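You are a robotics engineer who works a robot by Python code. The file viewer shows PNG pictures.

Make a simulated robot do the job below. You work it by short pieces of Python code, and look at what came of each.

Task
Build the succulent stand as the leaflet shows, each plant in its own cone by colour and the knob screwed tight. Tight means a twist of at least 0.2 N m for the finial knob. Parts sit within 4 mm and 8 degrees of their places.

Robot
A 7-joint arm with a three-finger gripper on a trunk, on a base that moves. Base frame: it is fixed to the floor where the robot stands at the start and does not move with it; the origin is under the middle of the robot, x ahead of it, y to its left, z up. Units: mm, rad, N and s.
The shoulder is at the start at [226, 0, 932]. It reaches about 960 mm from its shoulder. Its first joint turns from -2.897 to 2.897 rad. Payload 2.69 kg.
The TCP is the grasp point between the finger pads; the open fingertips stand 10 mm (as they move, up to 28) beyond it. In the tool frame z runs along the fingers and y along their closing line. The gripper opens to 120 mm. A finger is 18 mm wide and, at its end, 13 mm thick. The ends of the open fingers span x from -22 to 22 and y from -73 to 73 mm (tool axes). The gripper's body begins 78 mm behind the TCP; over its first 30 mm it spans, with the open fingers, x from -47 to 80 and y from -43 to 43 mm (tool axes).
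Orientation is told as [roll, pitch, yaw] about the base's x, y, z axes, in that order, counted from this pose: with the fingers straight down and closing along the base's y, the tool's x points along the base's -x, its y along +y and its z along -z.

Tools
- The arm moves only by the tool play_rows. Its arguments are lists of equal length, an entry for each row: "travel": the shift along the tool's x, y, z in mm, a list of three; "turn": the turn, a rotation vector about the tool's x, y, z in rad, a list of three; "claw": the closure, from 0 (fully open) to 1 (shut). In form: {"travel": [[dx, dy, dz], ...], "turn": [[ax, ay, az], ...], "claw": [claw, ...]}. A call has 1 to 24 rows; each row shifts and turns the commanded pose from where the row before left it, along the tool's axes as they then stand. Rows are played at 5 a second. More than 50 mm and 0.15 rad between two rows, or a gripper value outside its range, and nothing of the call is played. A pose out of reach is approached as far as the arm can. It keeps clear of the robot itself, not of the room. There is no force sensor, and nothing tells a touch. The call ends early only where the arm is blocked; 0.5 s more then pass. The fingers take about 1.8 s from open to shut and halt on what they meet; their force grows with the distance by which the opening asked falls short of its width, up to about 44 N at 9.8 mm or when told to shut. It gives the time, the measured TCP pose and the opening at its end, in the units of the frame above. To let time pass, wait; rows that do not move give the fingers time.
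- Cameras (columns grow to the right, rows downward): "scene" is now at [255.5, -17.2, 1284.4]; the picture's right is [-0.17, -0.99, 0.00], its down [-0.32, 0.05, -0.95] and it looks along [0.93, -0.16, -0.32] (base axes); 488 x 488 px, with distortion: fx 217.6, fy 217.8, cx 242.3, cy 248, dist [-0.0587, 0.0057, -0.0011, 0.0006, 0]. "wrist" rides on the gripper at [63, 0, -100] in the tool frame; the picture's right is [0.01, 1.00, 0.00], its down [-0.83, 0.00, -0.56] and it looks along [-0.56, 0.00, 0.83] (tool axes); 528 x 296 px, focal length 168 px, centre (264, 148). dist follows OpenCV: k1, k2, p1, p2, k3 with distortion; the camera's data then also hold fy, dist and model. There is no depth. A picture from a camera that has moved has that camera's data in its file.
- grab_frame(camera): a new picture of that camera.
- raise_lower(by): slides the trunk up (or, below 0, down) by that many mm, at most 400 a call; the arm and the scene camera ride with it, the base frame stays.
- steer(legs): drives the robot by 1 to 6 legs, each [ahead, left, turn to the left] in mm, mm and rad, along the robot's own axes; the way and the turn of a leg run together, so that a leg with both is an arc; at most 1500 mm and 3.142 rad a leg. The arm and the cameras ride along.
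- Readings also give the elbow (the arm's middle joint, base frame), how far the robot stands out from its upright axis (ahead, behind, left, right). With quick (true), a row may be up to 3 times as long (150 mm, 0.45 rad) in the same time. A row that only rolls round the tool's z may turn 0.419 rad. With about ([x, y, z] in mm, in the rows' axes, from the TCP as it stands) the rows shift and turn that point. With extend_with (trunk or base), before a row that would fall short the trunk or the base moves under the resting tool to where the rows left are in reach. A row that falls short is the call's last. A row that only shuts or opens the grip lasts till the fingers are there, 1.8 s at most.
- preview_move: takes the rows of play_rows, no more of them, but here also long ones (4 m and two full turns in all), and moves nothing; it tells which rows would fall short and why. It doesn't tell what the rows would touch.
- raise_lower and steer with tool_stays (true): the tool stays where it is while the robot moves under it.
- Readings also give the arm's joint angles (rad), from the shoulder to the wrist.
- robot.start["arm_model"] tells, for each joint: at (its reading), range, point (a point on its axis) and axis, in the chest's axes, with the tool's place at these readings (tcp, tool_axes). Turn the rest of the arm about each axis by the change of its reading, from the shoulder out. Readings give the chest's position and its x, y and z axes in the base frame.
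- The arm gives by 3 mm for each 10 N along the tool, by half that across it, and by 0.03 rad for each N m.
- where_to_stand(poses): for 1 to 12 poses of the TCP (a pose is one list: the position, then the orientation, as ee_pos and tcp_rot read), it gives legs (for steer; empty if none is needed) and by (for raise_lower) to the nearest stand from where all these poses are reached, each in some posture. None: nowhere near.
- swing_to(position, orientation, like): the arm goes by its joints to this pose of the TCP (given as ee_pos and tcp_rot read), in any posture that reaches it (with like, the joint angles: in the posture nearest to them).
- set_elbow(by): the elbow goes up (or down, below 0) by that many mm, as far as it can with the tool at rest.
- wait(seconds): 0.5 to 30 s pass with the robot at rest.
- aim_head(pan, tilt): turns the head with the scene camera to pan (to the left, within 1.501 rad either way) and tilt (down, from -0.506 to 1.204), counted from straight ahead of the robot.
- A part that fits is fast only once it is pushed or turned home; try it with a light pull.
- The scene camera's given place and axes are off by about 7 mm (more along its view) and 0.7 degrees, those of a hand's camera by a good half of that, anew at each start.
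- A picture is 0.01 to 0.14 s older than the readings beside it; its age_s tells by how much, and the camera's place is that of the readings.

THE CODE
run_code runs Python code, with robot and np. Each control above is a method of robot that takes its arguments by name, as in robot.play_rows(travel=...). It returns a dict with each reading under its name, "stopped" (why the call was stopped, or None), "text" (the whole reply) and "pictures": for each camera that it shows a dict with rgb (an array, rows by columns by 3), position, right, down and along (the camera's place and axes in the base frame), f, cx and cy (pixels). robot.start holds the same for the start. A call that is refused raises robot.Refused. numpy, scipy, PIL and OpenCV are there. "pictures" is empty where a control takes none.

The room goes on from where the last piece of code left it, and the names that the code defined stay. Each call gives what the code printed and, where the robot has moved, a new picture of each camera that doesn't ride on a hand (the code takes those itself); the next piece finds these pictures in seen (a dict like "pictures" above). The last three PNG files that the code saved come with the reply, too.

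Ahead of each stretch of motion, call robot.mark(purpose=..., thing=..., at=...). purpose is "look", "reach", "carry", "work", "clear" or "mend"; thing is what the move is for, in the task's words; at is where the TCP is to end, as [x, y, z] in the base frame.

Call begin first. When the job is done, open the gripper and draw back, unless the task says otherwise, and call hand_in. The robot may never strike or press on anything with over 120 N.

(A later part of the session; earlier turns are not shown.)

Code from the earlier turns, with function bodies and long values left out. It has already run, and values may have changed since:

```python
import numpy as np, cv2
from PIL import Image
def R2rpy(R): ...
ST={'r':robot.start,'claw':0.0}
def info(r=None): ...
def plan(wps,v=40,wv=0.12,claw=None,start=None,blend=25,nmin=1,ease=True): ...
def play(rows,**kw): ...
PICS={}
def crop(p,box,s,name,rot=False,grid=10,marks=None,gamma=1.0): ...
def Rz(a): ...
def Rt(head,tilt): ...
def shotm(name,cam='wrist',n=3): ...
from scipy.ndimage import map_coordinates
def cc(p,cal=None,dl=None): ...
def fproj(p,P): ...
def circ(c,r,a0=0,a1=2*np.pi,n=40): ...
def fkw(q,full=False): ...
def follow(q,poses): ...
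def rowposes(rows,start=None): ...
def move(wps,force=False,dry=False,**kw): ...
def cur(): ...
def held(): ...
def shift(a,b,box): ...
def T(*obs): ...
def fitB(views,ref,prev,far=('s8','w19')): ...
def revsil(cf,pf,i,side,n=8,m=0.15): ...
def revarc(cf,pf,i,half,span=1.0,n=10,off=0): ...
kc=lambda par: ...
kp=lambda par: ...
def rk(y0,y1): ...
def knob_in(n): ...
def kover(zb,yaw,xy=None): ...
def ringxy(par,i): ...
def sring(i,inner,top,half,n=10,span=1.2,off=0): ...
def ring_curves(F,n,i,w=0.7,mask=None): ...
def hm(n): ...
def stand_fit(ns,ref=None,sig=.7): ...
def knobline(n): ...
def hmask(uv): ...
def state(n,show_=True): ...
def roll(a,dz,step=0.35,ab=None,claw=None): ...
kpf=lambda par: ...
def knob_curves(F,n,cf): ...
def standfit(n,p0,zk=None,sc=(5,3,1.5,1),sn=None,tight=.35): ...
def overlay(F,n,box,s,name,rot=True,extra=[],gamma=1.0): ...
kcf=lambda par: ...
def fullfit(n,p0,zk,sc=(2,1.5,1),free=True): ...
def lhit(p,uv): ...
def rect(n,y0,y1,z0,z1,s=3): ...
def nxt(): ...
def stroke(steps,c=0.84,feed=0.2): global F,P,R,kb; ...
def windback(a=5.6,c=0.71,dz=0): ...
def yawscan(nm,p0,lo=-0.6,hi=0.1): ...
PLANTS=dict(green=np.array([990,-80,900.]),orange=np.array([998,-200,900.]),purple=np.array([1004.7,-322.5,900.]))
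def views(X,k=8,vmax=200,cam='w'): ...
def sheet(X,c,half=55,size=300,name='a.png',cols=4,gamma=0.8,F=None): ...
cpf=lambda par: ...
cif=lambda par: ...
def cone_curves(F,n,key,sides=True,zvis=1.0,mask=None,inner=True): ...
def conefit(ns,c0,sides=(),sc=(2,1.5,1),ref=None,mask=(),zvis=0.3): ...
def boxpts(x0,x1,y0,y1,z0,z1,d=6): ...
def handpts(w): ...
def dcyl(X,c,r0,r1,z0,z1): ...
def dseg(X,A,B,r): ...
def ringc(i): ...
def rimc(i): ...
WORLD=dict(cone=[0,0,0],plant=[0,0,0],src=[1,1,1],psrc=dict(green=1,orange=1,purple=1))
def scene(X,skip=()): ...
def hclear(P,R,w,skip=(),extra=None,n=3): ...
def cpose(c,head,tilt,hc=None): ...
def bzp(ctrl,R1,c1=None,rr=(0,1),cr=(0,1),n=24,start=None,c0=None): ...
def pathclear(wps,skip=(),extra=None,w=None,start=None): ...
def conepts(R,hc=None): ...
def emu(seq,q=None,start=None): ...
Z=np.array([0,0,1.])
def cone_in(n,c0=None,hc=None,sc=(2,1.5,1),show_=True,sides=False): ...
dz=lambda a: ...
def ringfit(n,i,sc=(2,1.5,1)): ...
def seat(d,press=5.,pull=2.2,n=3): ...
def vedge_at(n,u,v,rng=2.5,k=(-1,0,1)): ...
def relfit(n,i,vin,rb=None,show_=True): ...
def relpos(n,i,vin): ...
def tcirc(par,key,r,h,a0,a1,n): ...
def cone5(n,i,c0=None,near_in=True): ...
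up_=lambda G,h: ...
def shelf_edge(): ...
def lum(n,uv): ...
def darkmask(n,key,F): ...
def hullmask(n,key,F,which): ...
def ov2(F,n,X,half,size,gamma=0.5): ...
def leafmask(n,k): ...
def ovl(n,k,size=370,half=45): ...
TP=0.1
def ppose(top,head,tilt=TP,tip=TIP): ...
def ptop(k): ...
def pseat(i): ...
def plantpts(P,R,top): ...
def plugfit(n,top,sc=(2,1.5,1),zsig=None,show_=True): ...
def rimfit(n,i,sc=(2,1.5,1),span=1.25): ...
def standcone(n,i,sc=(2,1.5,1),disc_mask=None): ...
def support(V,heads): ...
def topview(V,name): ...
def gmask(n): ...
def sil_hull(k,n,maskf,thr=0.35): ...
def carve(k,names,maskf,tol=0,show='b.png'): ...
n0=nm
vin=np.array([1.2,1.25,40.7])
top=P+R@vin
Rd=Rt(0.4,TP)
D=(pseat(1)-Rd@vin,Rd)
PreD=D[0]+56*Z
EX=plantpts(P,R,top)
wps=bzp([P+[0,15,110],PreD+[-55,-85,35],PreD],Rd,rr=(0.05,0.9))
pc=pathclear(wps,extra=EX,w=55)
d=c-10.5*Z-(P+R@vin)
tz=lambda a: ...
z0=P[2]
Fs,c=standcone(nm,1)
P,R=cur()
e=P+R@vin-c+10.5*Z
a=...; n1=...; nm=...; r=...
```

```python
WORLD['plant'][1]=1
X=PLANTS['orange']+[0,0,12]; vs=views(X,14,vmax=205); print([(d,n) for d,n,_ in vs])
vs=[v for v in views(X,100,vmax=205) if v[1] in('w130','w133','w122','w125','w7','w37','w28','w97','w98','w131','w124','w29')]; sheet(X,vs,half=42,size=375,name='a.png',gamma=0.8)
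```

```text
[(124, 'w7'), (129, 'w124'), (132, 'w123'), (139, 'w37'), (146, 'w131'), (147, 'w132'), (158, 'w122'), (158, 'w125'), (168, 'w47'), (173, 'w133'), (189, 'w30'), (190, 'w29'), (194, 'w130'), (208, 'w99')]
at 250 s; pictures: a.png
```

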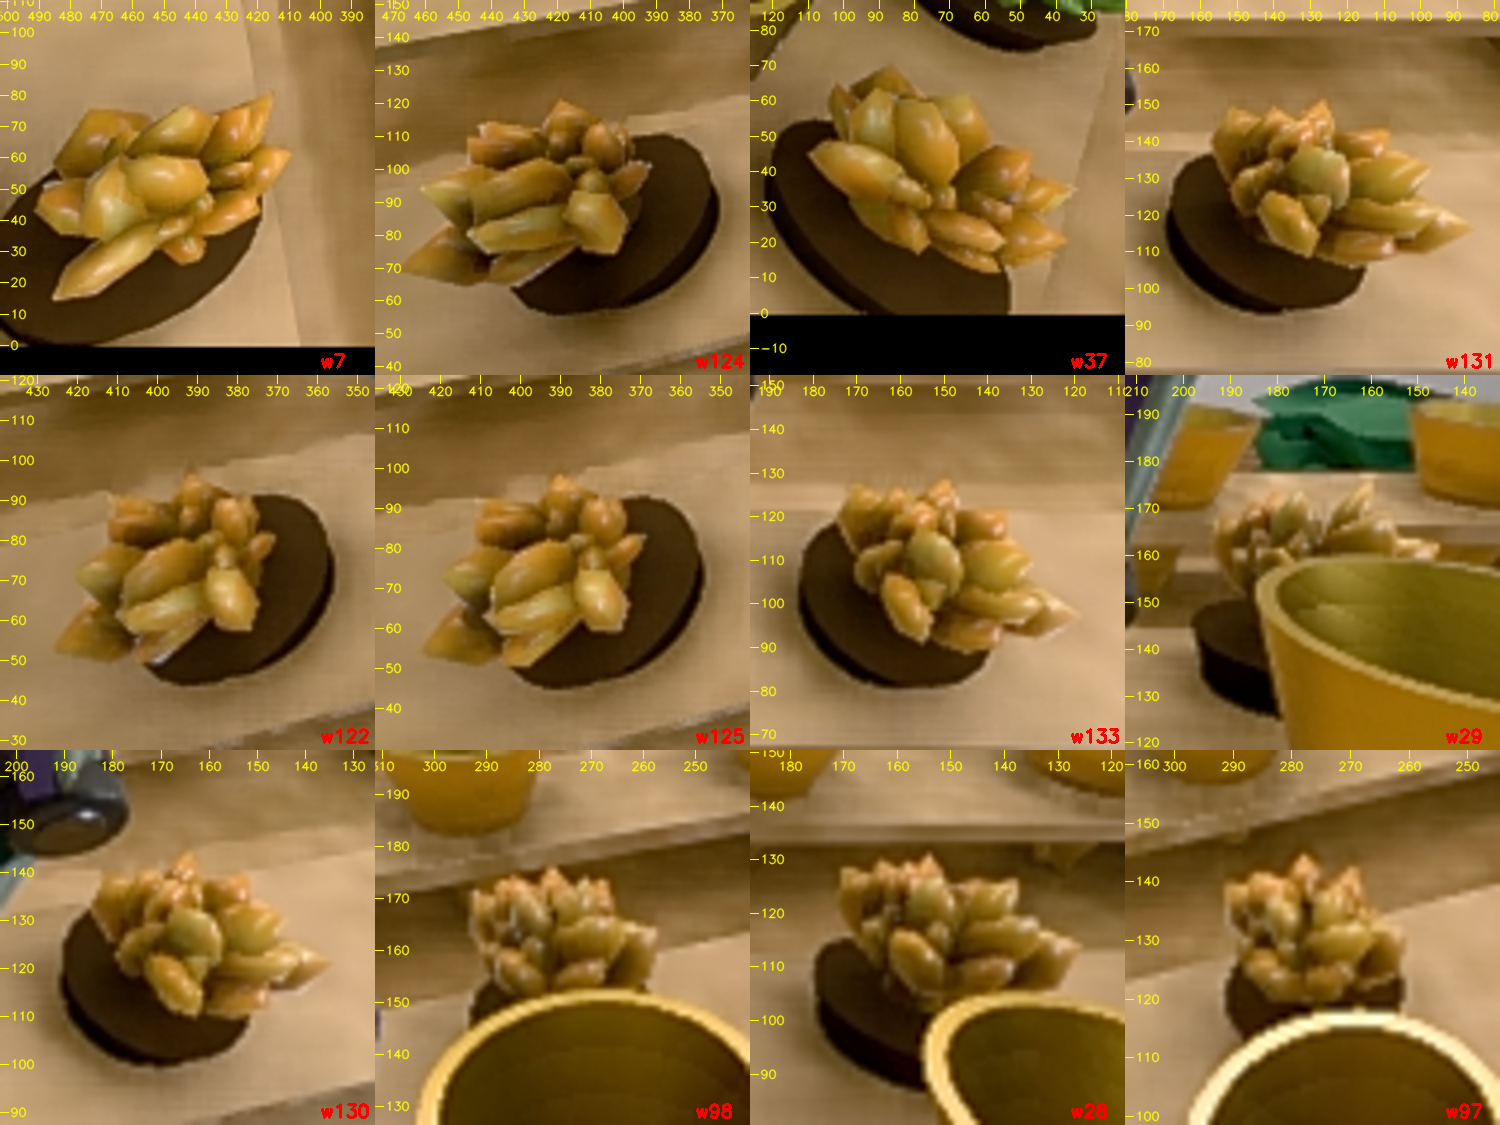

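```python
def omask(n):
    a=np.asarray(PICS[n]['rgb'],float); a=cv2.GaussianBlur(a,(0,0),0.5); r,g,b=a[...,0],a[...,1],a[...,2]
    p=cc(PICS[n]); c=PLANTS['orange']; uv=fproj(p,circ(np.r_[c[:2],878],42,n=60)[0]); uv=uv[(uv[:,1]>1)&(uv[:,0]>1)&(uv[:,0]<526)]
    s=(r-b)/(r+1); s0=np.median(map_coordinates(s,[uv[:,1],uv[:,0]],order=1))
    return np.clip((s-s0-0.06)/0.16,0,1)*(r>75)
VO=carve('orange',['w7','w124','w37','w131','w122','w133','w130','w72','w80','w88'],omask)
print(len(VO),VO[:,2].min(),VO[:,2].max()); topview(VO,'a.png'); support(VO,np.arange(-1.2,1.3,0.2))
```

```text
24803 895.0 933.0
-1.20 pair r=20.1 x=9 z=910 | above906 r=20.1 x=9 z=910   thumb r=22.6 x=-8 z=915 | above906 r=22.6 x=-8 z=915
-1.00 pair r=21.8 x=6 z=910 | above906 r=21.8 x=6 z=910   thumb r=23.8 x=-6 z=915 | above906 r=23.8 x=-6 z=915
-0.80 pair r=22.6 x=3 z=911 | above906 r=22.6 x=3 z=911   thumb r=24.7 x=-2 z=915 | above906 r=24.7 x=-2 z=915
-0.60 pair r=22.7 x=1 z=911 | above906 r=22.7 x=1 z=911   thumb r=25.0 x=1 z=915 | above906 r=25.0 x=1 z=915
-0.40 pair r=22.7 x=-2 z=912 | above906 r=22.7 x=-2 z=912   thumb r=24.3 x=6 z=916 | above906 r=24.3 x=6 z=916
-0.20 pair r=22.2 x=-4 z=913 | above906 r=22.2 x=-4 z=913   thumb r=22.2 x=8 z=916 | above906 r=22.2 x=8 z=916
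-0.00 pair r=21.0 x=-6 z=913 | above906 r=21.0 x=-6 z=913   thumb r=20.0 x=5 z=916 | above906 r=20.0 x=5 z=916
0.20 pair r=20.8 x=-3 z=913 | above906 r=20.8 x=-3 z=913   thumb r=19.4 x=3 z=915 | above906 r=19.4 x=3 z=915
0.40 pair r=19.8 x=-3 z=912 | above906 r=19.8 x=-3 z=912   thumb r=18.4 x=3 z=915 | above906 r=18.4 x=3 z=915
0.60 pair r=19.4 x=-1 z=911 | above906 r=19.4 x=-1 z=911   thumb r=18.3 x=2 z=915 | above906 r=18.3 x=2 z=915
0.80 pair r=19.1 x=-3 z=911 | above906 r=19.1 x=-3 z=911   thumb r=17.7 x=3 z=915 | above906 r=17.7 x=3 z=915
1.00 pair r=18.5 x=-4 z=910 | above906 r=18.5 x=-4 z=910   thumb r=17.1 x=4 z=915 | above906 r=17.1 x=4 z=915
1.20 pair r=17.6 x=-3 z=909 | above906 r=17.6 x=-3 z=909   thumb r=16.1 x=0 z=911 | above906 r=16.1 x=1 z=912
at 250 s; pictures: b.png, a.png
```

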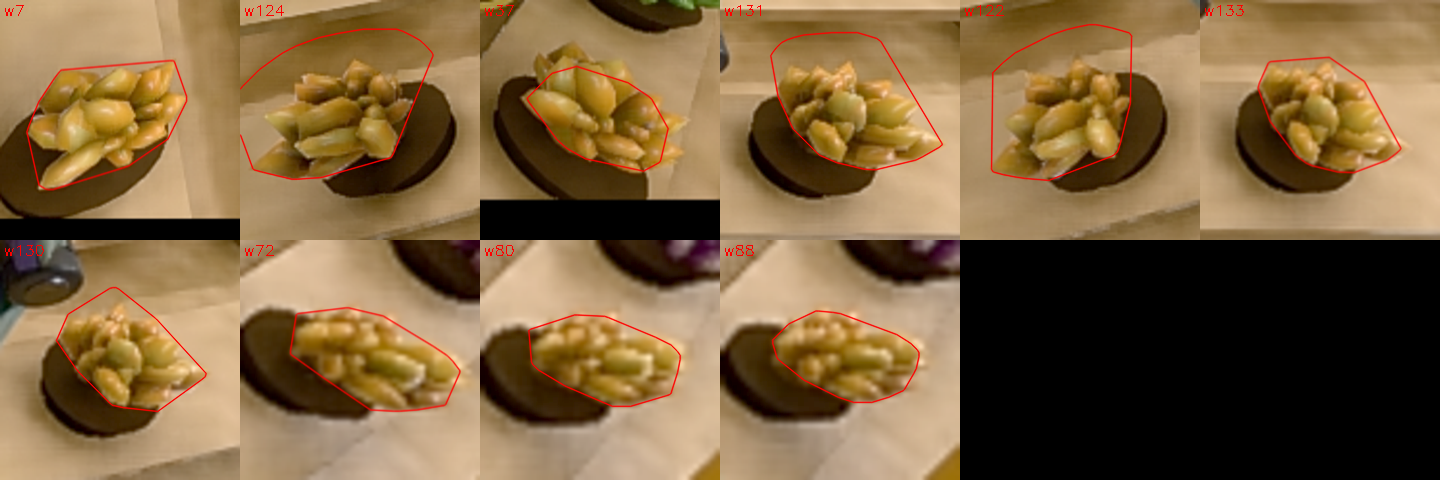

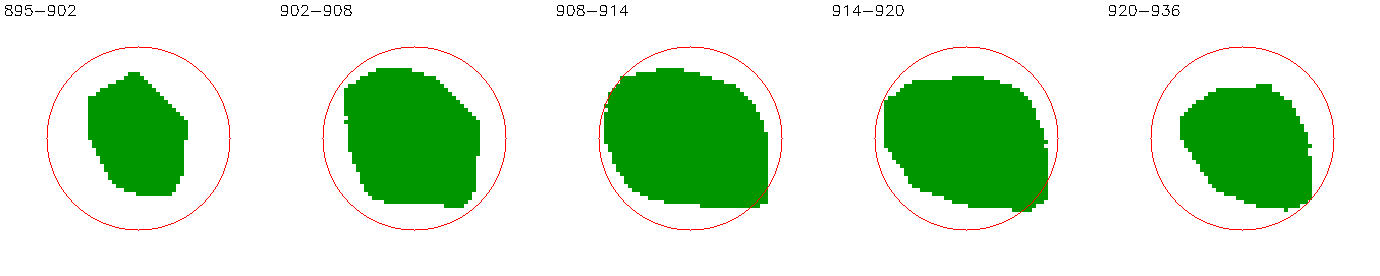

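```python
G=ppose(ptop('orange'),-0.5,tip=13); Pre=G[0]+42*Z; P,R=cur()
P1=P+[-4,-2,26]
wps=[(P1,R,ST['claw'])]+bzp([P+[-35,-20,85],Pre+[15,90,95],Pre],G[1],0.42,rr=(0.1,0.9),start=(P1,R))
pc=pathclear(wps,skip=('cone1',)); print(pc)
robot.mark(purpose='reach',thing='orange plant',at=G[0].round(1).tolist())
if pc[0][0]>=4 and [n for d,n in pc if d<18 and n not in('plant1','ring1','orange')]==[]:
    r=move(wps,v=42)
    nm=nxt(); shotm(nm); shotm('s'+nm[1:],'scene'); print(cur()[0],Pre)
    Fp,t,v=plugfit(nm,ptop('orange'),zsig=0.7); overlay(Fp,nm,(225,62,305,142),12,'a.png',gamma=0.8)
    crop(PICS['s'+nm[1:]],(120,255,220,385),7,'b.png')
```

```text
[(5, 'plant1'), (22, 'orange'), (28, 'post'), (32, 'ring1'), (42, 'cone2')]
rows 12 clear table/post/wall [145.  67. 221.] min elbow z 1135.0 end q [ 1.51  1.83 -1.33  1.79  1.8  -1.68  0.92] err 0.0
{'stopped': None, 'time_s': 253.1, 'ee_pos': [998.3, -198.8, 973.9], 'tcp_rot': [-0.001, -0.104, -0.499], 'width': 69.3, 'joint angles': [1.513, 1.827, -1.332, 1.785, 1.792, -1.679, 0.911], 'elbow': [640.3, -302.4, 1137.0], 'chest position': [454.7, 24.4, 1037.4], 'robot x, y, heading': [327.2, 12.8, 0.089]}
[ 997.75  -199.458  973.928] [ 996.583 -198.929  974.388]
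w138 plug top [ 999.4 -200.2  892.1] +- [0.19 0.12 0.61] in tool [ 6.53  0.14 81.61] pts 37
at 253 s; pictures: scene, a.png, b.png
```

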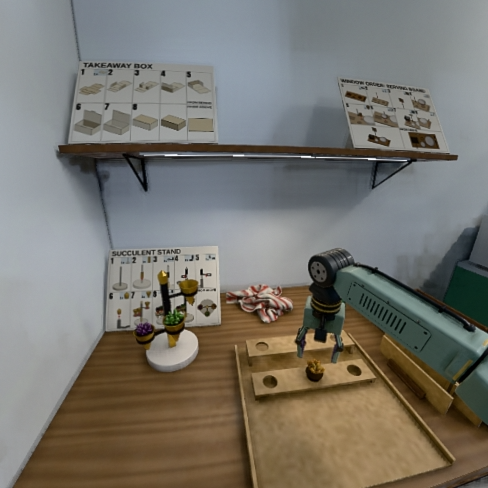

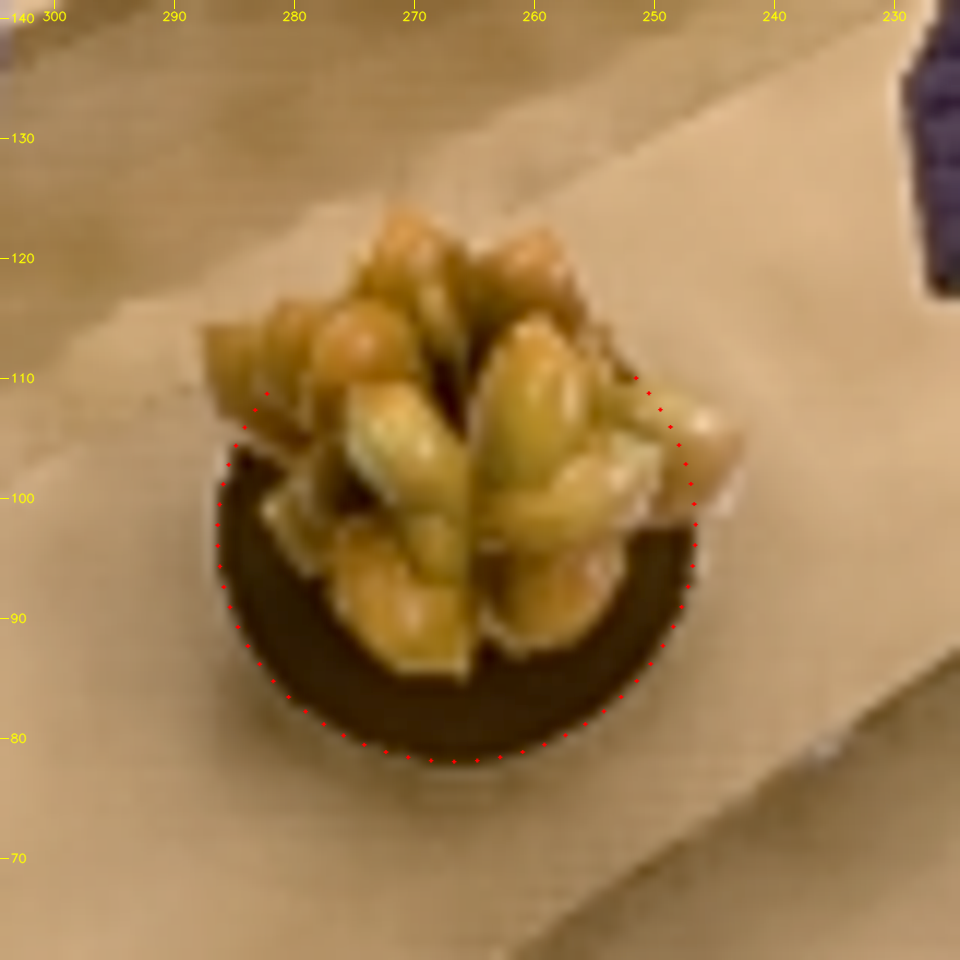

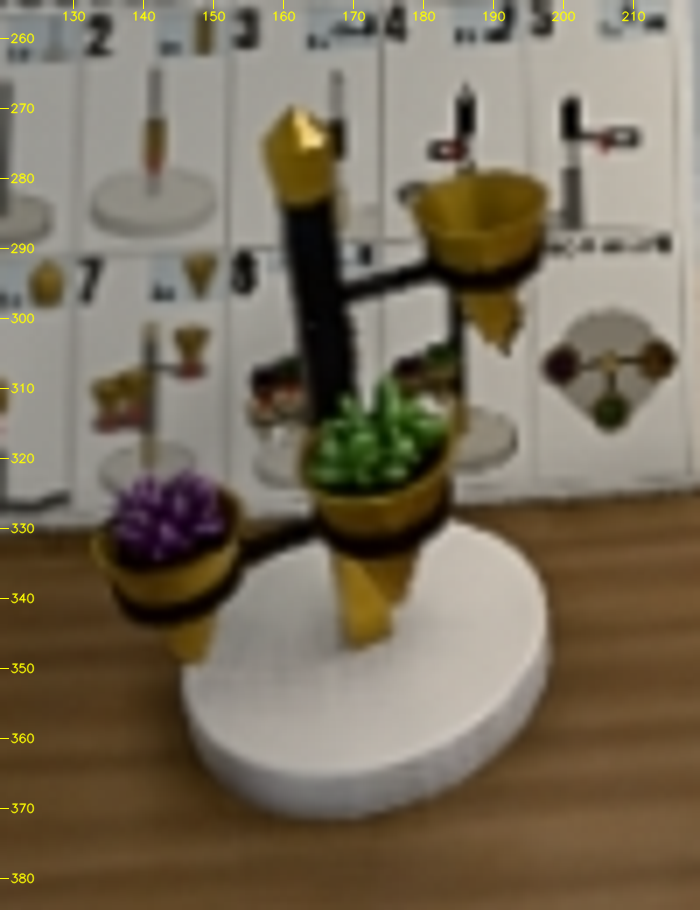

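```python
c=np.r_[PLANTS['orange'][:2],0]
tO={'R':T(('w138',(242.5,105.5)),('w131',(87.2,116.3)),('w133',(119,98.5)),('w130',(135.3,121)),('w28',(125.5,113.5))),
    'L':T(('w138',(287.8,114.3)),('w130',(183.3,138)),('w28',(170.5,128)),('w97',(291.5,138)),('w98',(292.7,170.5)))}
for k,(X,e) in tO.items(): print(k,(X-c).round(1),'hand axes (x,y)',(Rt(-0.5,0).T@(X-c))[:2].round(1),e)
ims=[]
for n in('w138','w131','w124','w37'):
    p=cc(PICS[n]); u0=fproj(p,PLANTS['orange']+[0,0,12])[0]; h=int(42*168/((PLANTS['orange']-p['position'])@p['along']))+3
    ims.append(cv2.resize(crop(PICS[n],(u0[0]-h,u0[1]-h,u0[0]+h,u0[1]+h),190/h,None,rot=True,marks=[(fproj(p,tO['R'][0]),(255,0,0)),(fproj(p,tO['L'][0]),(0,0,255))],gamma=0.8),(380,380)))
Image.fromarray(np.hstack(ims)).save('a.png')
```

```text
R [-15.8 -19.5 921.5] hand axes (x,y) [  4.5 -24.7] [[-0.2, 0.0], [-0.4, -0.1], [-0.2, -0.9], [0.4, 0.7], [0.3, 0.1]]
L [ 15.7  17.3 917.7] hand axes (x,y) [-5.5 22.6] [[0.6, -1.5], [0.0, 1.0], [-0.0, -0.8], [-0.3, 0.6], [-0.3, 0.2]]
at 253 s; pictures: a.png
```

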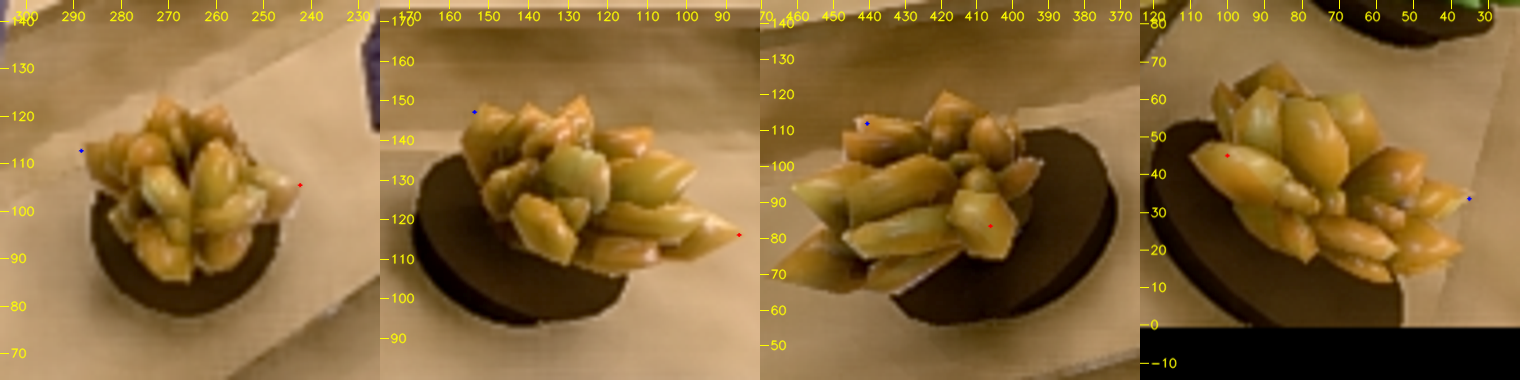

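```python
hd_=-0.58; top=np.r_[(t[:2]+PLANTS['orange'][:2])/2,892.]
G=ppose(top+Rz(hd_)@[-3.0,-1.0,0],hd_,tip=16)
r=move([(G[0]+0.4*(Pre-cur()[0])*[-1,-1,0],G[1],0.46)],v=16,wv=0.08)
nm=nxt(); shotm(nm); Fp,t,v=plugfit(nm,ptop('orange'),zsig=0.7); want=G[1].T@(top-G[0]); print('want',want)
P,R=cur(); print({k:(R.T@(X-np.r_[PLANTS['orange'][:2],892]+t-P)).round(1) for k,(X,e) in tO.items()})
overlay(Fp,nm,(190,60,350,190),7,'a.png',gamma=0.7)
```

```text
rows 4 clear table/post/wall [143. 350. 564.] min elbow z 1121.0 end q [ 1.53  1.79 -1.39  1.84  1.74 -1.63  1.02] err 0.0
{'stopped': None, 'time_s': 254.4, 'ee_pos': [993.6, -197.9, 935.8], 'tcp_rot': [-0.003, -0.1, -0.584], 'width': 65.3, 'joint angles': [1.527, 1.794, -1.395, 1.843, 1.747, -1.625, 1.019], 'elbow': [638.5, -304.9, 1123.9], 'chest position': [456.2, 26.2, 1037.5], 'robot x, y, heading': [327.2, 12.8, 0.089]}
w139 plug top [ 998.6 -200.2  892.2] +- [0.21 0.14 0.54] in tool [-0.81  1.45 44.9 ] pts 39
want [-0.889  1.4   43.695]
{'R': array([ -1.4, -23.7,  15.4]), 'L': array([-7. , 24.4, 19.6])}
at 254 s; pictures: scene, a.png
```

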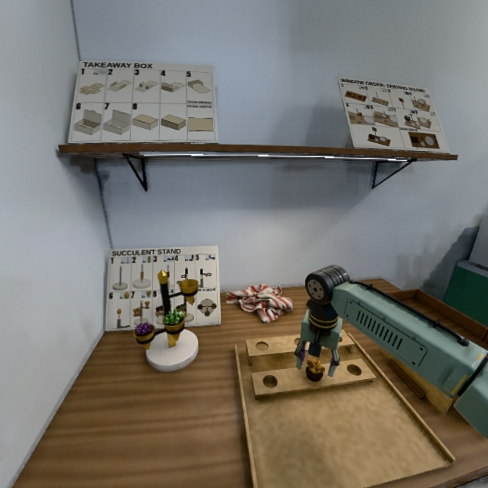

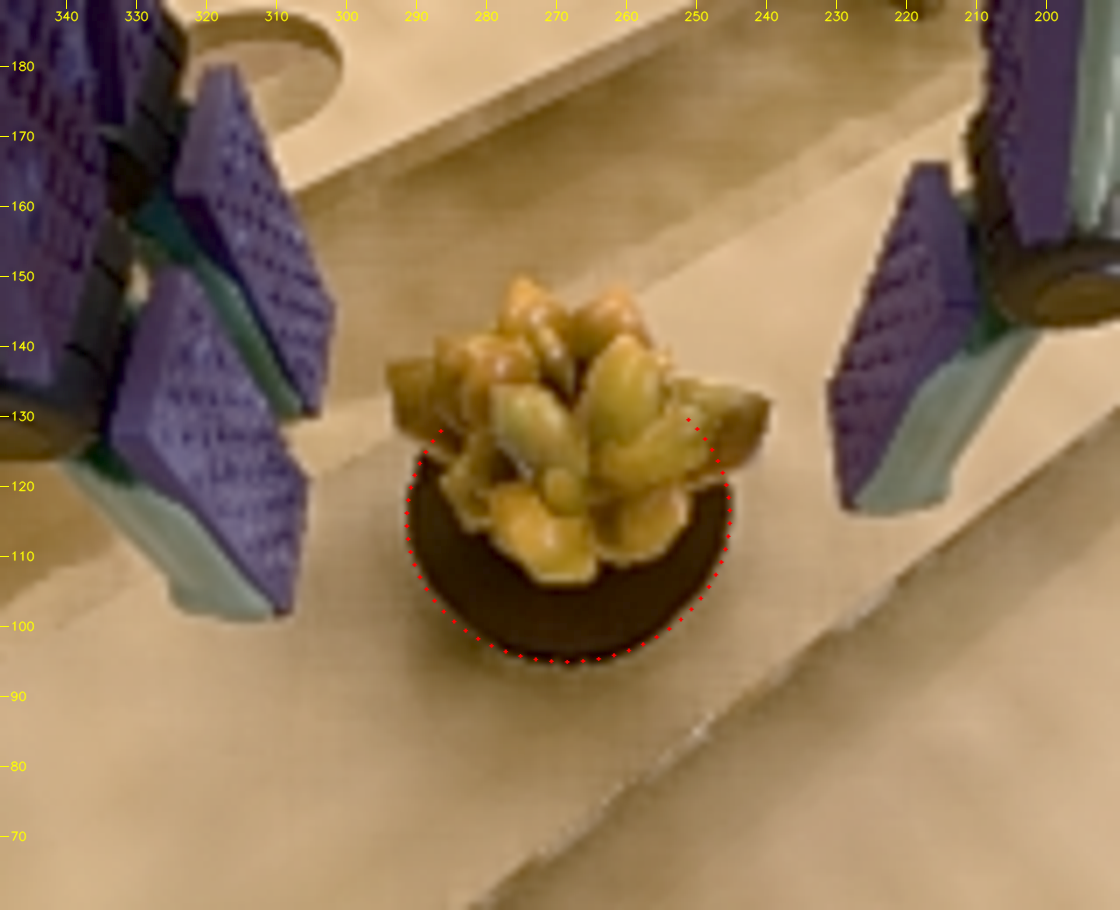

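```python
r=play(dict(travel=[[0,-0.3,1.0],[0,0,0]],turn=[[0,0,0]]*2,claw=[0.55,0.655])); info()
n1=nm; nm=nxt(); shotm(nm); Fp,t,v=plugfit(nm,t,zsig=0.7); print('shift on closing',shift(n1,nm,(252,110,283,140))); overlay(Fp,nm,(205,70,330,170),8,'a.png',gamma=0.7)
```

```text
{'stopped': None, 'time_s': 255.3, 'ee_pos': [993.6, -199.0, 934.7], 'tcp_rot': [-0.003, -0.1, -0.584], 'width': 46.2, 'joint angles': [1.527, 1.792, -1.396, 1.841, 1.744, -1.625, 1.016], 'elbow': [635.9, -306.7, 1121.7], 'chest position': [456.2, 26.2, 1037.5], 'robot x, y, heading': [327.2, 12.8, 0.089]}
w140 plug top [ 999.3 -200.7  890.6] +- [0.23 0.14 0.55] in tool [-1.63  1.74 44.54] pts 35
shift on closing (array([0.14, 0.19]), 0.951)
at 255 s; pictures: scene, a.png
```

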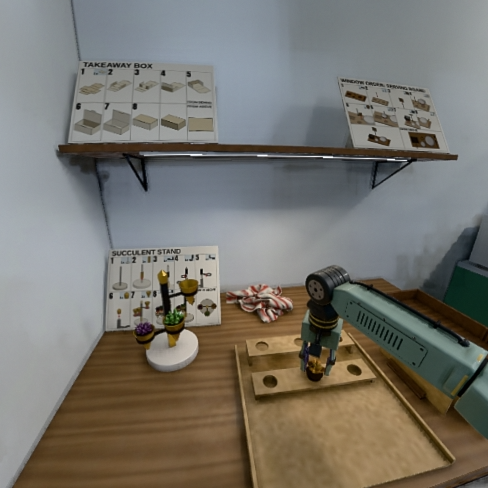

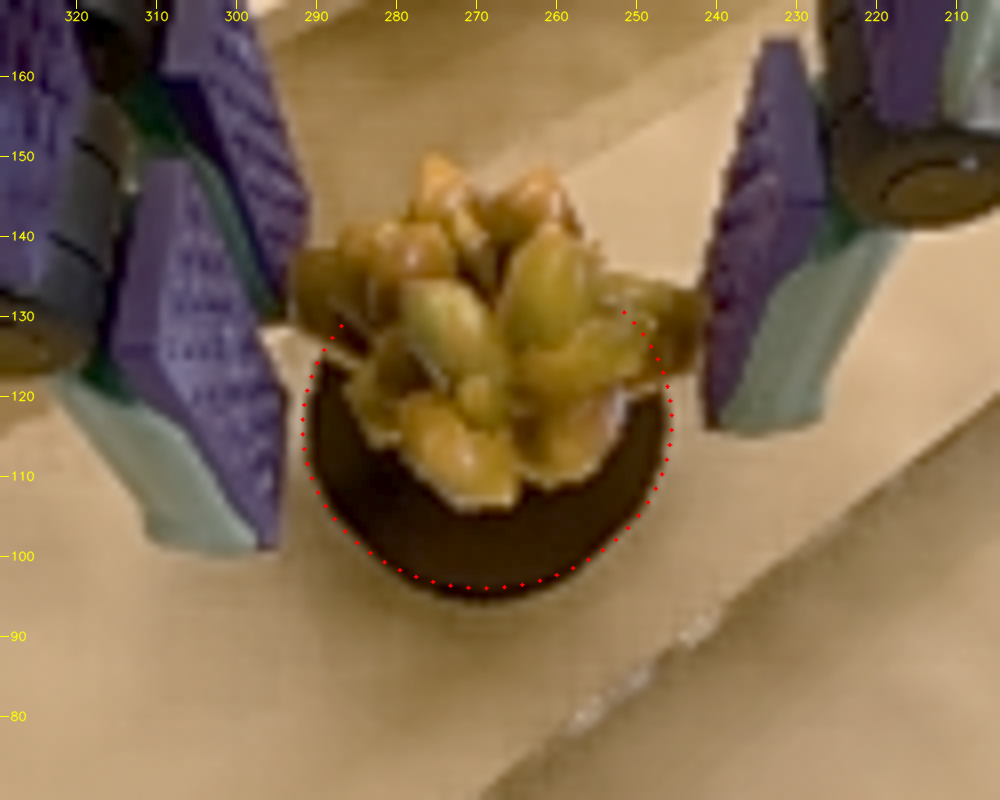

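```python
vin=np.array([-1.2,1.65,44.0]); n0=nm
Rd=Rt(-0.8,TP); D=(pseat(2)-Rd@vin,Rd); PreD=D[0]+53*Z
robot.mark(purpose='carry',thing='orange plant to the right cone',at=D[0].round(1).tolist())
P,R=cur(); r=move([(P+36*Z,R)],v=16)
nm=nxt(); shotm(nm); Pt,Rt_=cur(); Fp,t,v=plugfit(nm,Pt+Rt_@vin); print('slip',shift(n0,nm,(252,110,283,140)))
overlay(Fp,nm,(205,70,330,170),8,'a.png',gamma=0.7)
WORLD['psrc']['orange']=0
P,R=cur(); EX=plantpts(P,R,P+R@vin)
wps=bzp([P+[15,25,130],[1140,-70,1180],PreD+[-5,-65,12],PreD],Rd,rr=(0.05,0.9)); print(pathclear(wps,extra=EX,w=47)); print(pathclear([D],extra=None,w=62,skip=('cone2',),start=(PreD,Rd))); print(np.array([w[0] for w in wps[1::2]]).round())
move(wps,dry=True,v=38)
```

```text
rows 4 clear table/post/wall [148. 349. 563.] min elbow z 1125.0 end q [ 1.52  1.84 -1.34  1.8   1.8  -1.67  1.  ] err 0.0
{'stopped': None, 'time_s': 256.6, 'ee_pos': [993.7, -197.6, 971.1], 'tcp_rot': [-0.003, -0.1, -0.584], 'width': 46.2, 'joint angles': [1.517, 1.829, -1.333, 1.803, 1.792, -1.682, 1.005], 'elbow': [638.7, -301.3, 1138.5], 'chest position': [456.3, 26.2, 1037.5], 'robot x, y, heading': [327.2, 12.8, 0.089]}
w141 plug top [1001.4 -199.4  924.7] +- [0.29 0.17 0.83] in tool [-2.45  1.94 47.76] pts 40
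slip (array([-0.01,  0.  ]), 0.99)
[(9, 'cone2'), (26, 'rackF'), (29, 'bar2'), (29, 'ring2'), (31, 'post')]
[(26, 'post'), (26, 'ring2'), (31, 'bar2'), (61, 'plant1'), (75, 'cone1')]
[[1002. -187. 1009.]
 [1016. -172. 1043.]
 [1034. -152. 1072.]
 [1054. -129. 1097.]
 [1075. -103. 1118.]
 [1095.  -74. 1135.]
 [1114.  -42. 1149.]
 [1132.   -8. 1158.]
 [1148.   28. 1164.]
 [1160.   65. 1166.]
 [1170.  103. 1165.]
 [1175.  142. 1160.]]
   [ 1.5   1.85 -1.31  1.78  1.82 -1.7   1.  ] 0.0 [ 645. -298. 1146.] [175. 352. 557.]
   [ 1.39  1.95 -1.27  1.63  1.89 -1.78  1.05] 0.0 [ 679. -273. 1181.] [175. 329. 532.]
   [ 1.22  2.04 -1.28  1.45  1.93 -1.84  1.1 ] 0.0 [ 724. -235. 1209.] [175. 296. 494.]
   [ 1.01  2.1  -1.33  1.25  1.93 -1.89  1.15] 0.0 [ 770. -185. 1228.] [175. 258. 445.]
   [ 0.77  2.14 -1.4   1.04  1.91 -1.94  1.2 ] 0.0 [ 812. -125. 1236.] [175. 219. 388.]
   [ 0.52  2.15 -1.49  0.82  1.86 -1.98  1.24] 0.0 [ 844.  -56. 1236.] [174. 182. 323.]
   [ 0.27  2.13 -1.56  0.6   1.8  -2.    1.26] 0.0 [ 862.   17. 1229.] [154. 149. 253.]
   [ 0.21  2.12 -1.58  0.56  1.79 -2.    1.26] 0.0 [ 865.   34. 1226.] [153. 142. 235.]
rows 14 clear table/post/wall [153. 142. 235.] min elbow z 1146.0 end q [ 0.21  2.12 -1.58  0.56  1.79 -2.    1.26] err 0.0
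every row is in reach
at 257 s; pictures: scene, a.png
```

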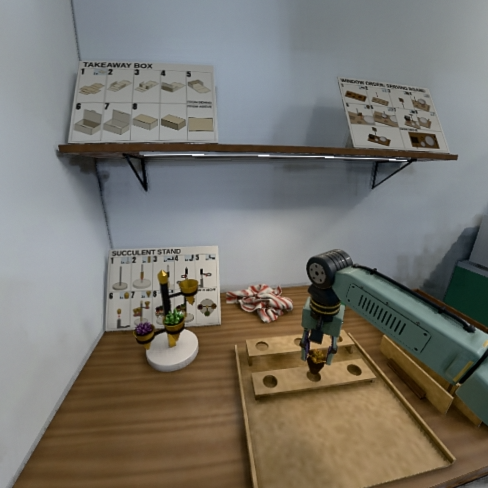

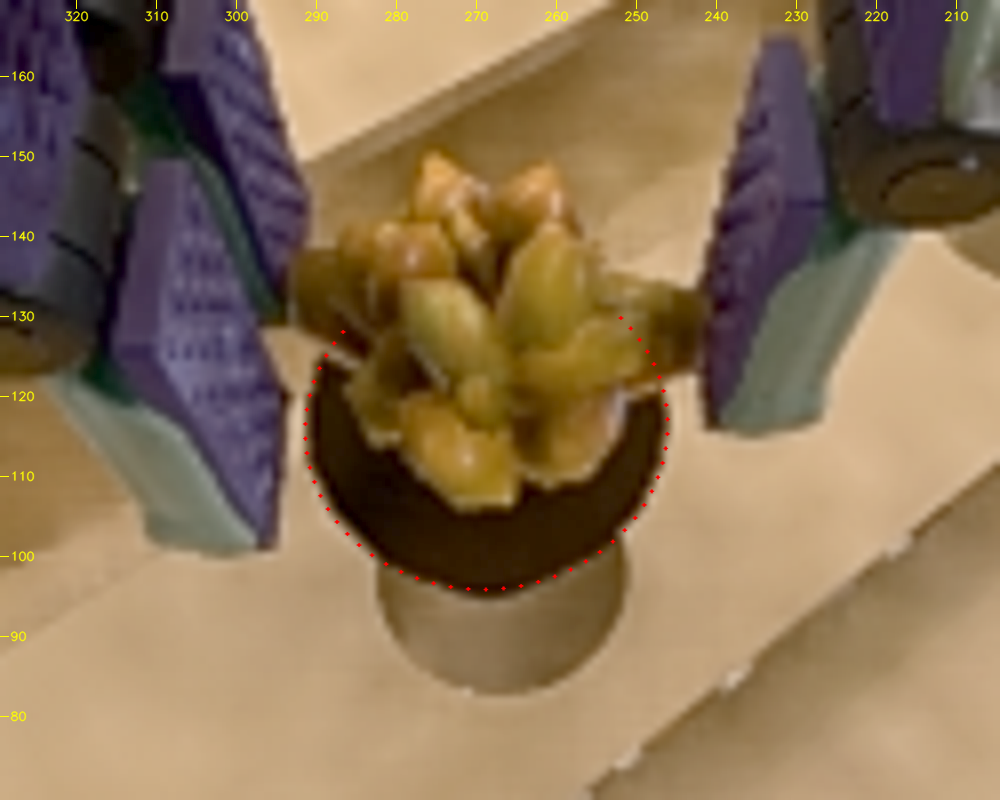

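```python
PreD=D[0]+56*Z
wps=bzp([P+[15,25,130],[1140,-70,1184],PreD+[-5,-65,11],PreD],Rd,rr=(0.05,0.9))
q=np.array(ST['r']['joint angles']); o=follow(q,rowposes(plan(wps,v=38),fkw(q))); Wp=np.array([fkw(q_,True)[2][5] for q_,e in o])
dsh=np.hypot(1251-0.087*(Wp[:,1]-203)-Wp[:,0],np.maximum(0,1446-Wp[:,2])); print(Wp[-3:].round(),dsh.min().round(),max(e for _,e in o))
if dsh.min()>90:
    r=move(wps,v=38)
    nm=nxt(); shotm(nm); print('slip',shift(n0,nm,(255,112,283,138)))
    Fs,c=standcone(nm,2); P,R=cur(); print(P,PreD,R2rpy(R),'plug-seat',(P+R@vin-c+10.5*Z).round(2))
    overlay(Fs,nm,(180,0,350,190),6,'a.png',extra=[circ(c,29.9)[0],circ(c-66*Z,2)[0],circ(P+R@vin,22.9)[0],circ(rimc(1),29.9)[0],circ(rimc(0),29.9)[0]],gamma=0.7)
```

```text
[[1150.  106. 1403.]
 [1157.  142. 1400.]
 [1158.  160. 1398.]] 108.0 0.00031815155008586816
rows 14 clear table/post/wall [153. 145. 235.] min elbow z 1146.0 end q [ 0.2   2.13 -1.58  0.53  1.78 -2.01  1.25] err 0.0
{'stopped': None, 'time_s': 259.9, 'ee_pos': [1173.4, 141.5, 1162.5], 'tcp_rot': [-0.002, -0.094, -0.802], 'width': 46.2, 'joint angles': [0.208, 2.114, -1.548, 0.541, 1.752, -2.016, 1.258], 'elbow': [864.0, 35.2, 1226.9], 'chest position': [455.6, 26.1, 1039.1], 'robot x, y, heading': [327.2, 12.8, 0.089]}
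slip (array([-0.21, -0.22]), 0.904)
post [1145.82  202.89    0.49] dz [0.01] rim [1179.9  139.4 1073.9] model [1180.   139.3 1073.9] [-0.1  -1.02 -0.21]
[1173.109  141.46  1161.047] [1174.963  142.202 1163.322] [-0.001 -0.094 -0.799] plug-seat [-1.99 -0.59 53.97]
at 260 s; pictures: scene, a.png
```

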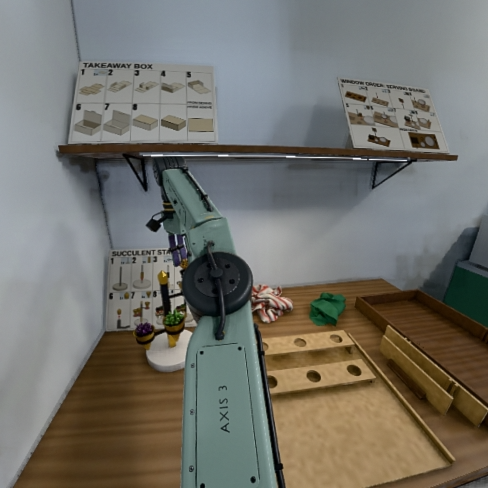

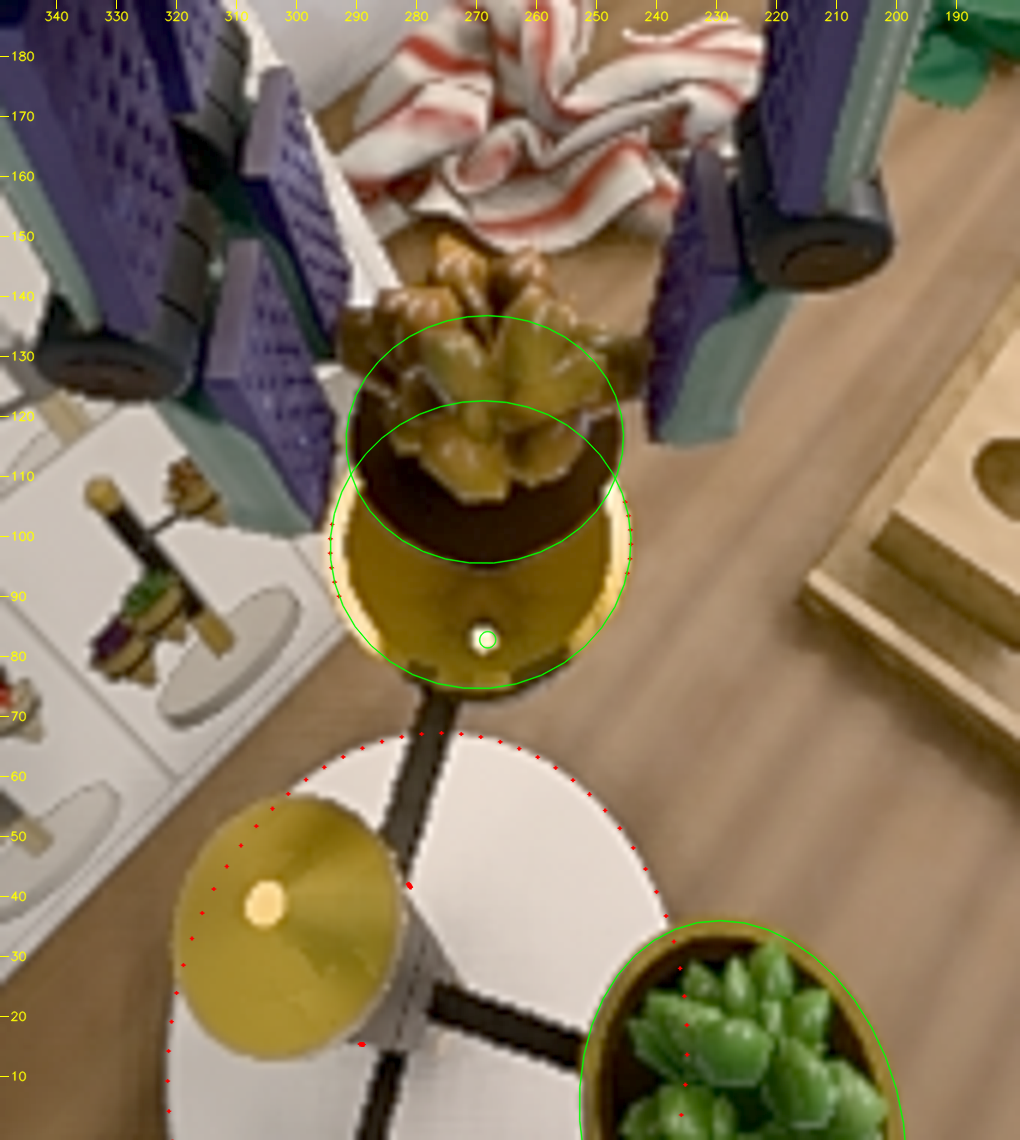

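```python
P,R=cur(); d=c-10.5*Z-(P+R@vin)
r=move([(P+d*[0.8,0.8,0.5],R),(P+d*[0.8,0.8,1]+7*Z,R)],v=15)
nm=nxt(); shotm(nm); Fs,c=standcone(nm,2); P,R=cur(); e=P+R@vin-c+10.5*Z; print('plug-seat',e.round(2),R2rpy(R))
overlay(Fs,nm,(200,30,330,180),7,'a.png',extra=[circ(c,29.9)[0],circ(P+R@vin,22.9)[0]],gamma=0.7)
```

```text
rows 5 clear table/post/wall [142. 102. 238.] min elbow z 1209.0 end q [ 0.34  2.06 -1.51  0.79  1.79 -1.93  1.39] err 0.0
{'stopped': None, 'time_s': 261.2, 'ee_pos': [1176.0, 142.8, 1116.7], 'tcp_rot': [-0.003, -0.093, -0.799], 'width': 46.2, 'joint angles': [0.332, 2.072, -1.555, 0.778, 1.831, -1.916, 1.375], 'elbow': [870.4, -5.1, 1213.4], 'chest position': [455.6, 26.1, 1038.7], 'robot x, y, heading': [327.2, 12.8, 0.089]}
post [1145.99  203.62    0.49] dz [2.01] rim [1179.9  140.  1075.9] model [1180.   139.3 1073.9] [-0.   -0.95 -0.36]
plug-seat [ 0.61 -0.06  7.45] [-0.    -0.093 -0.798]
at 261 s; pictures: scene, a.png
```

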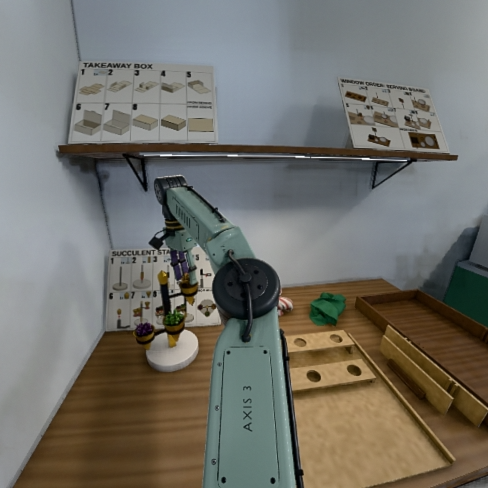

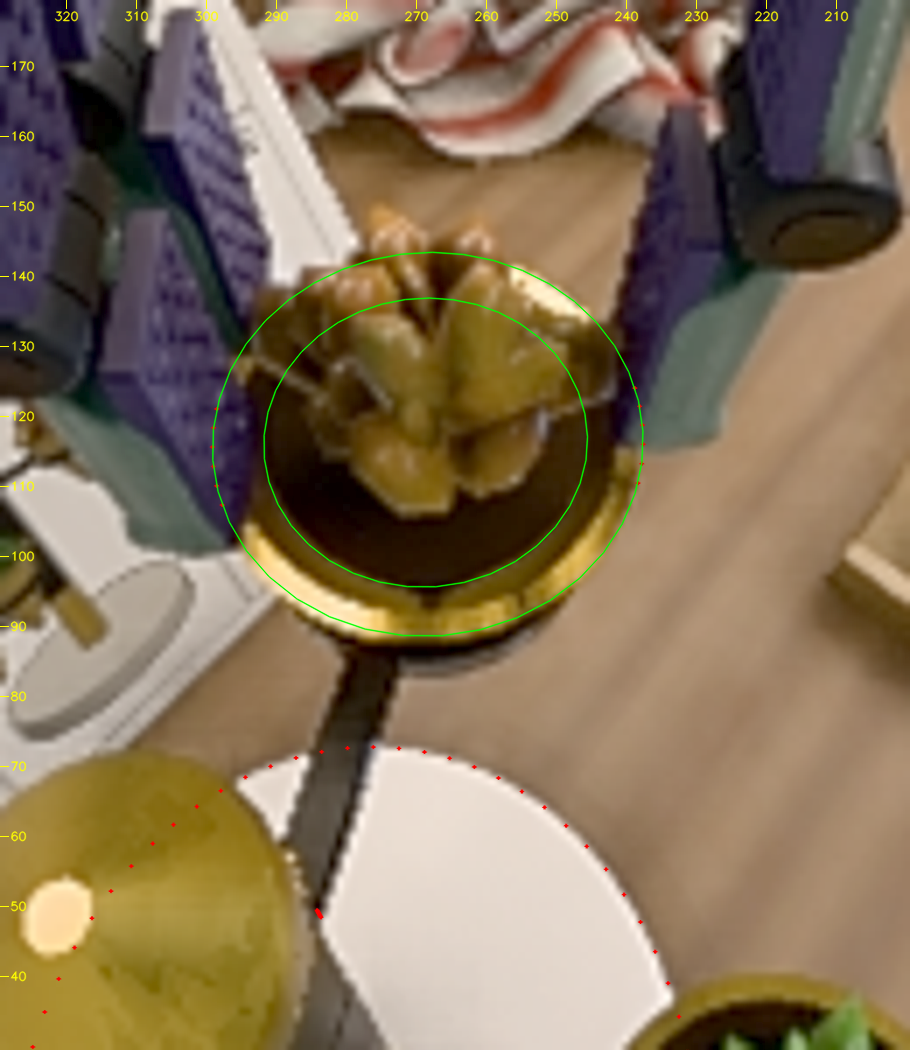

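```python
P,R=cur(); tz=lambda a:(R.T@np.array(a,float)).tolist(); z0=P[2]
r=play(dict(travel=[tz([-0.4,0.1,-4.2]),tz([-0.2,0.1,-3.8]),tz([0,0,-2.8]),[0,0,0]],turn=[[0,0,0]]*4,claw=[ST['claw']]*4)); info()
n1=nm; nm=nxt(); shotm(nm); Fs,c=standcone(nm,2); P,R=cur(); e=P+R@vin-c+10.5*Z; print('moved',P[2]-z0,'plug-seat',e.round(2),'abs',(P+R@vin-rimc(2)+10.5*Z).round(1),R2rpy(R),'slip',shift(n1,nm,(255,108,283,135)))
overlay(Fs,nm,(200,30,330,180),7,'a.png',extra=[circ(c,29.9)[0],circ(P+R@vin,22.9)[0]],gamma=0.6)
```

```text
{'stopped': None, 'time_s': 262.1, 'ee_pos': [1176.0, 142.0, 1107.9], 'tcp_rot': [0.002, -0.097, -0.8], 'width': 46.2, 'joint angles': [0.36, 2.061, -1.543, 0.831, 1.829, -1.895, 1.401], 'elbow': [871.7, -14.0, 1209.9], 'chest position': [455.1, 26.1, 1039.0], 'robot x, y, heading': [327.2, 12.8, 0.089]}
post [1146.33  203.58    0.49] dz [1.14] rim [1179.9  139.7 1075. ] model [1180.   139.3 1073.9] [0.29 1.47 1.21]
moved -9.428391762511865 plug-seat [-1.06 -1.06 -1.09] abs [-1.2 -0.7  0.1] [ 0.003 -0.097 -0.8  ] slip (array([0.04, 0.07]), 0.992)
at 262 s; pictures: scene, a.png
```

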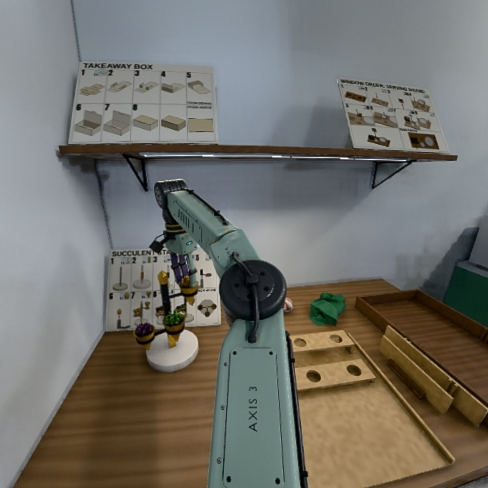

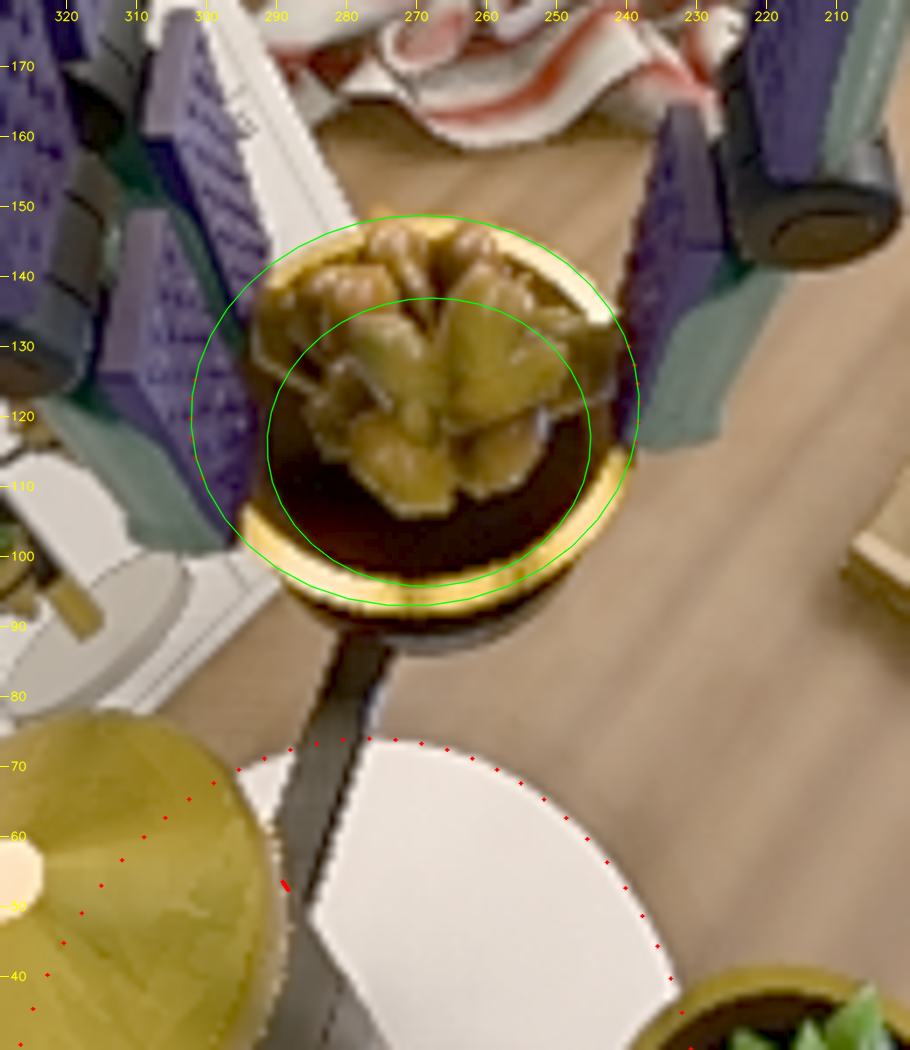

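```python
robot.mark(purpose='clear',thing='orange plant',at=(cur()[0]+[-10,-10,45]).round(1).tolist())
r=play(dict(travel=[tz([0,0,1.5]),[0,0,0]],turn=[[0,0,0]]*2,claw=[ST['claw'],0.47])); info()
n1=nm; nm=nxt(); shotm(nm); print('plant',shift(n1,nm,(255,108,283,135)),'rim',shift(n1,nm,(252,84,283,99)))
Fb=cone5(nm,2); Image.fromarray(np.hstack([crop(PICS[n1],(215,70,320,170),6,None,rot=True,gamma=0.6),overlay(Fb,nm,(215,70,320,170),6,None,gamma=0.6)])).save('a.png')
```

```text
{'stopped': None, 'time_s': 263.0, 'ee_pos': [1175.1, 142.2, 1105.8], 'tcp_rot': [0.002, -0.095, -0.8], 'width': 63.3, 'joint angles': [0.363, 2.059, -1.539, 0.838, 1.829, -1.894, 1.405], 'elbow': [867.8, -13.7, 1208.2], 'chest position': [455.5, 26.1, 1038.7], 'robot x, y, heading': [327.2, 12.8, 0.089]}
plant (array([0.49, 0.56]), 0.957) rim (array([-0.04,  0.66]), 0.977)
w145 cone [1179.8  141.  1074.8] cone-ring (fw,left,up) [-0.69 -0.05 30.09] tilt deg [-0.5  0.8] +- [0.5 0.5]
at 263 s; pictures: scene, a.png
```

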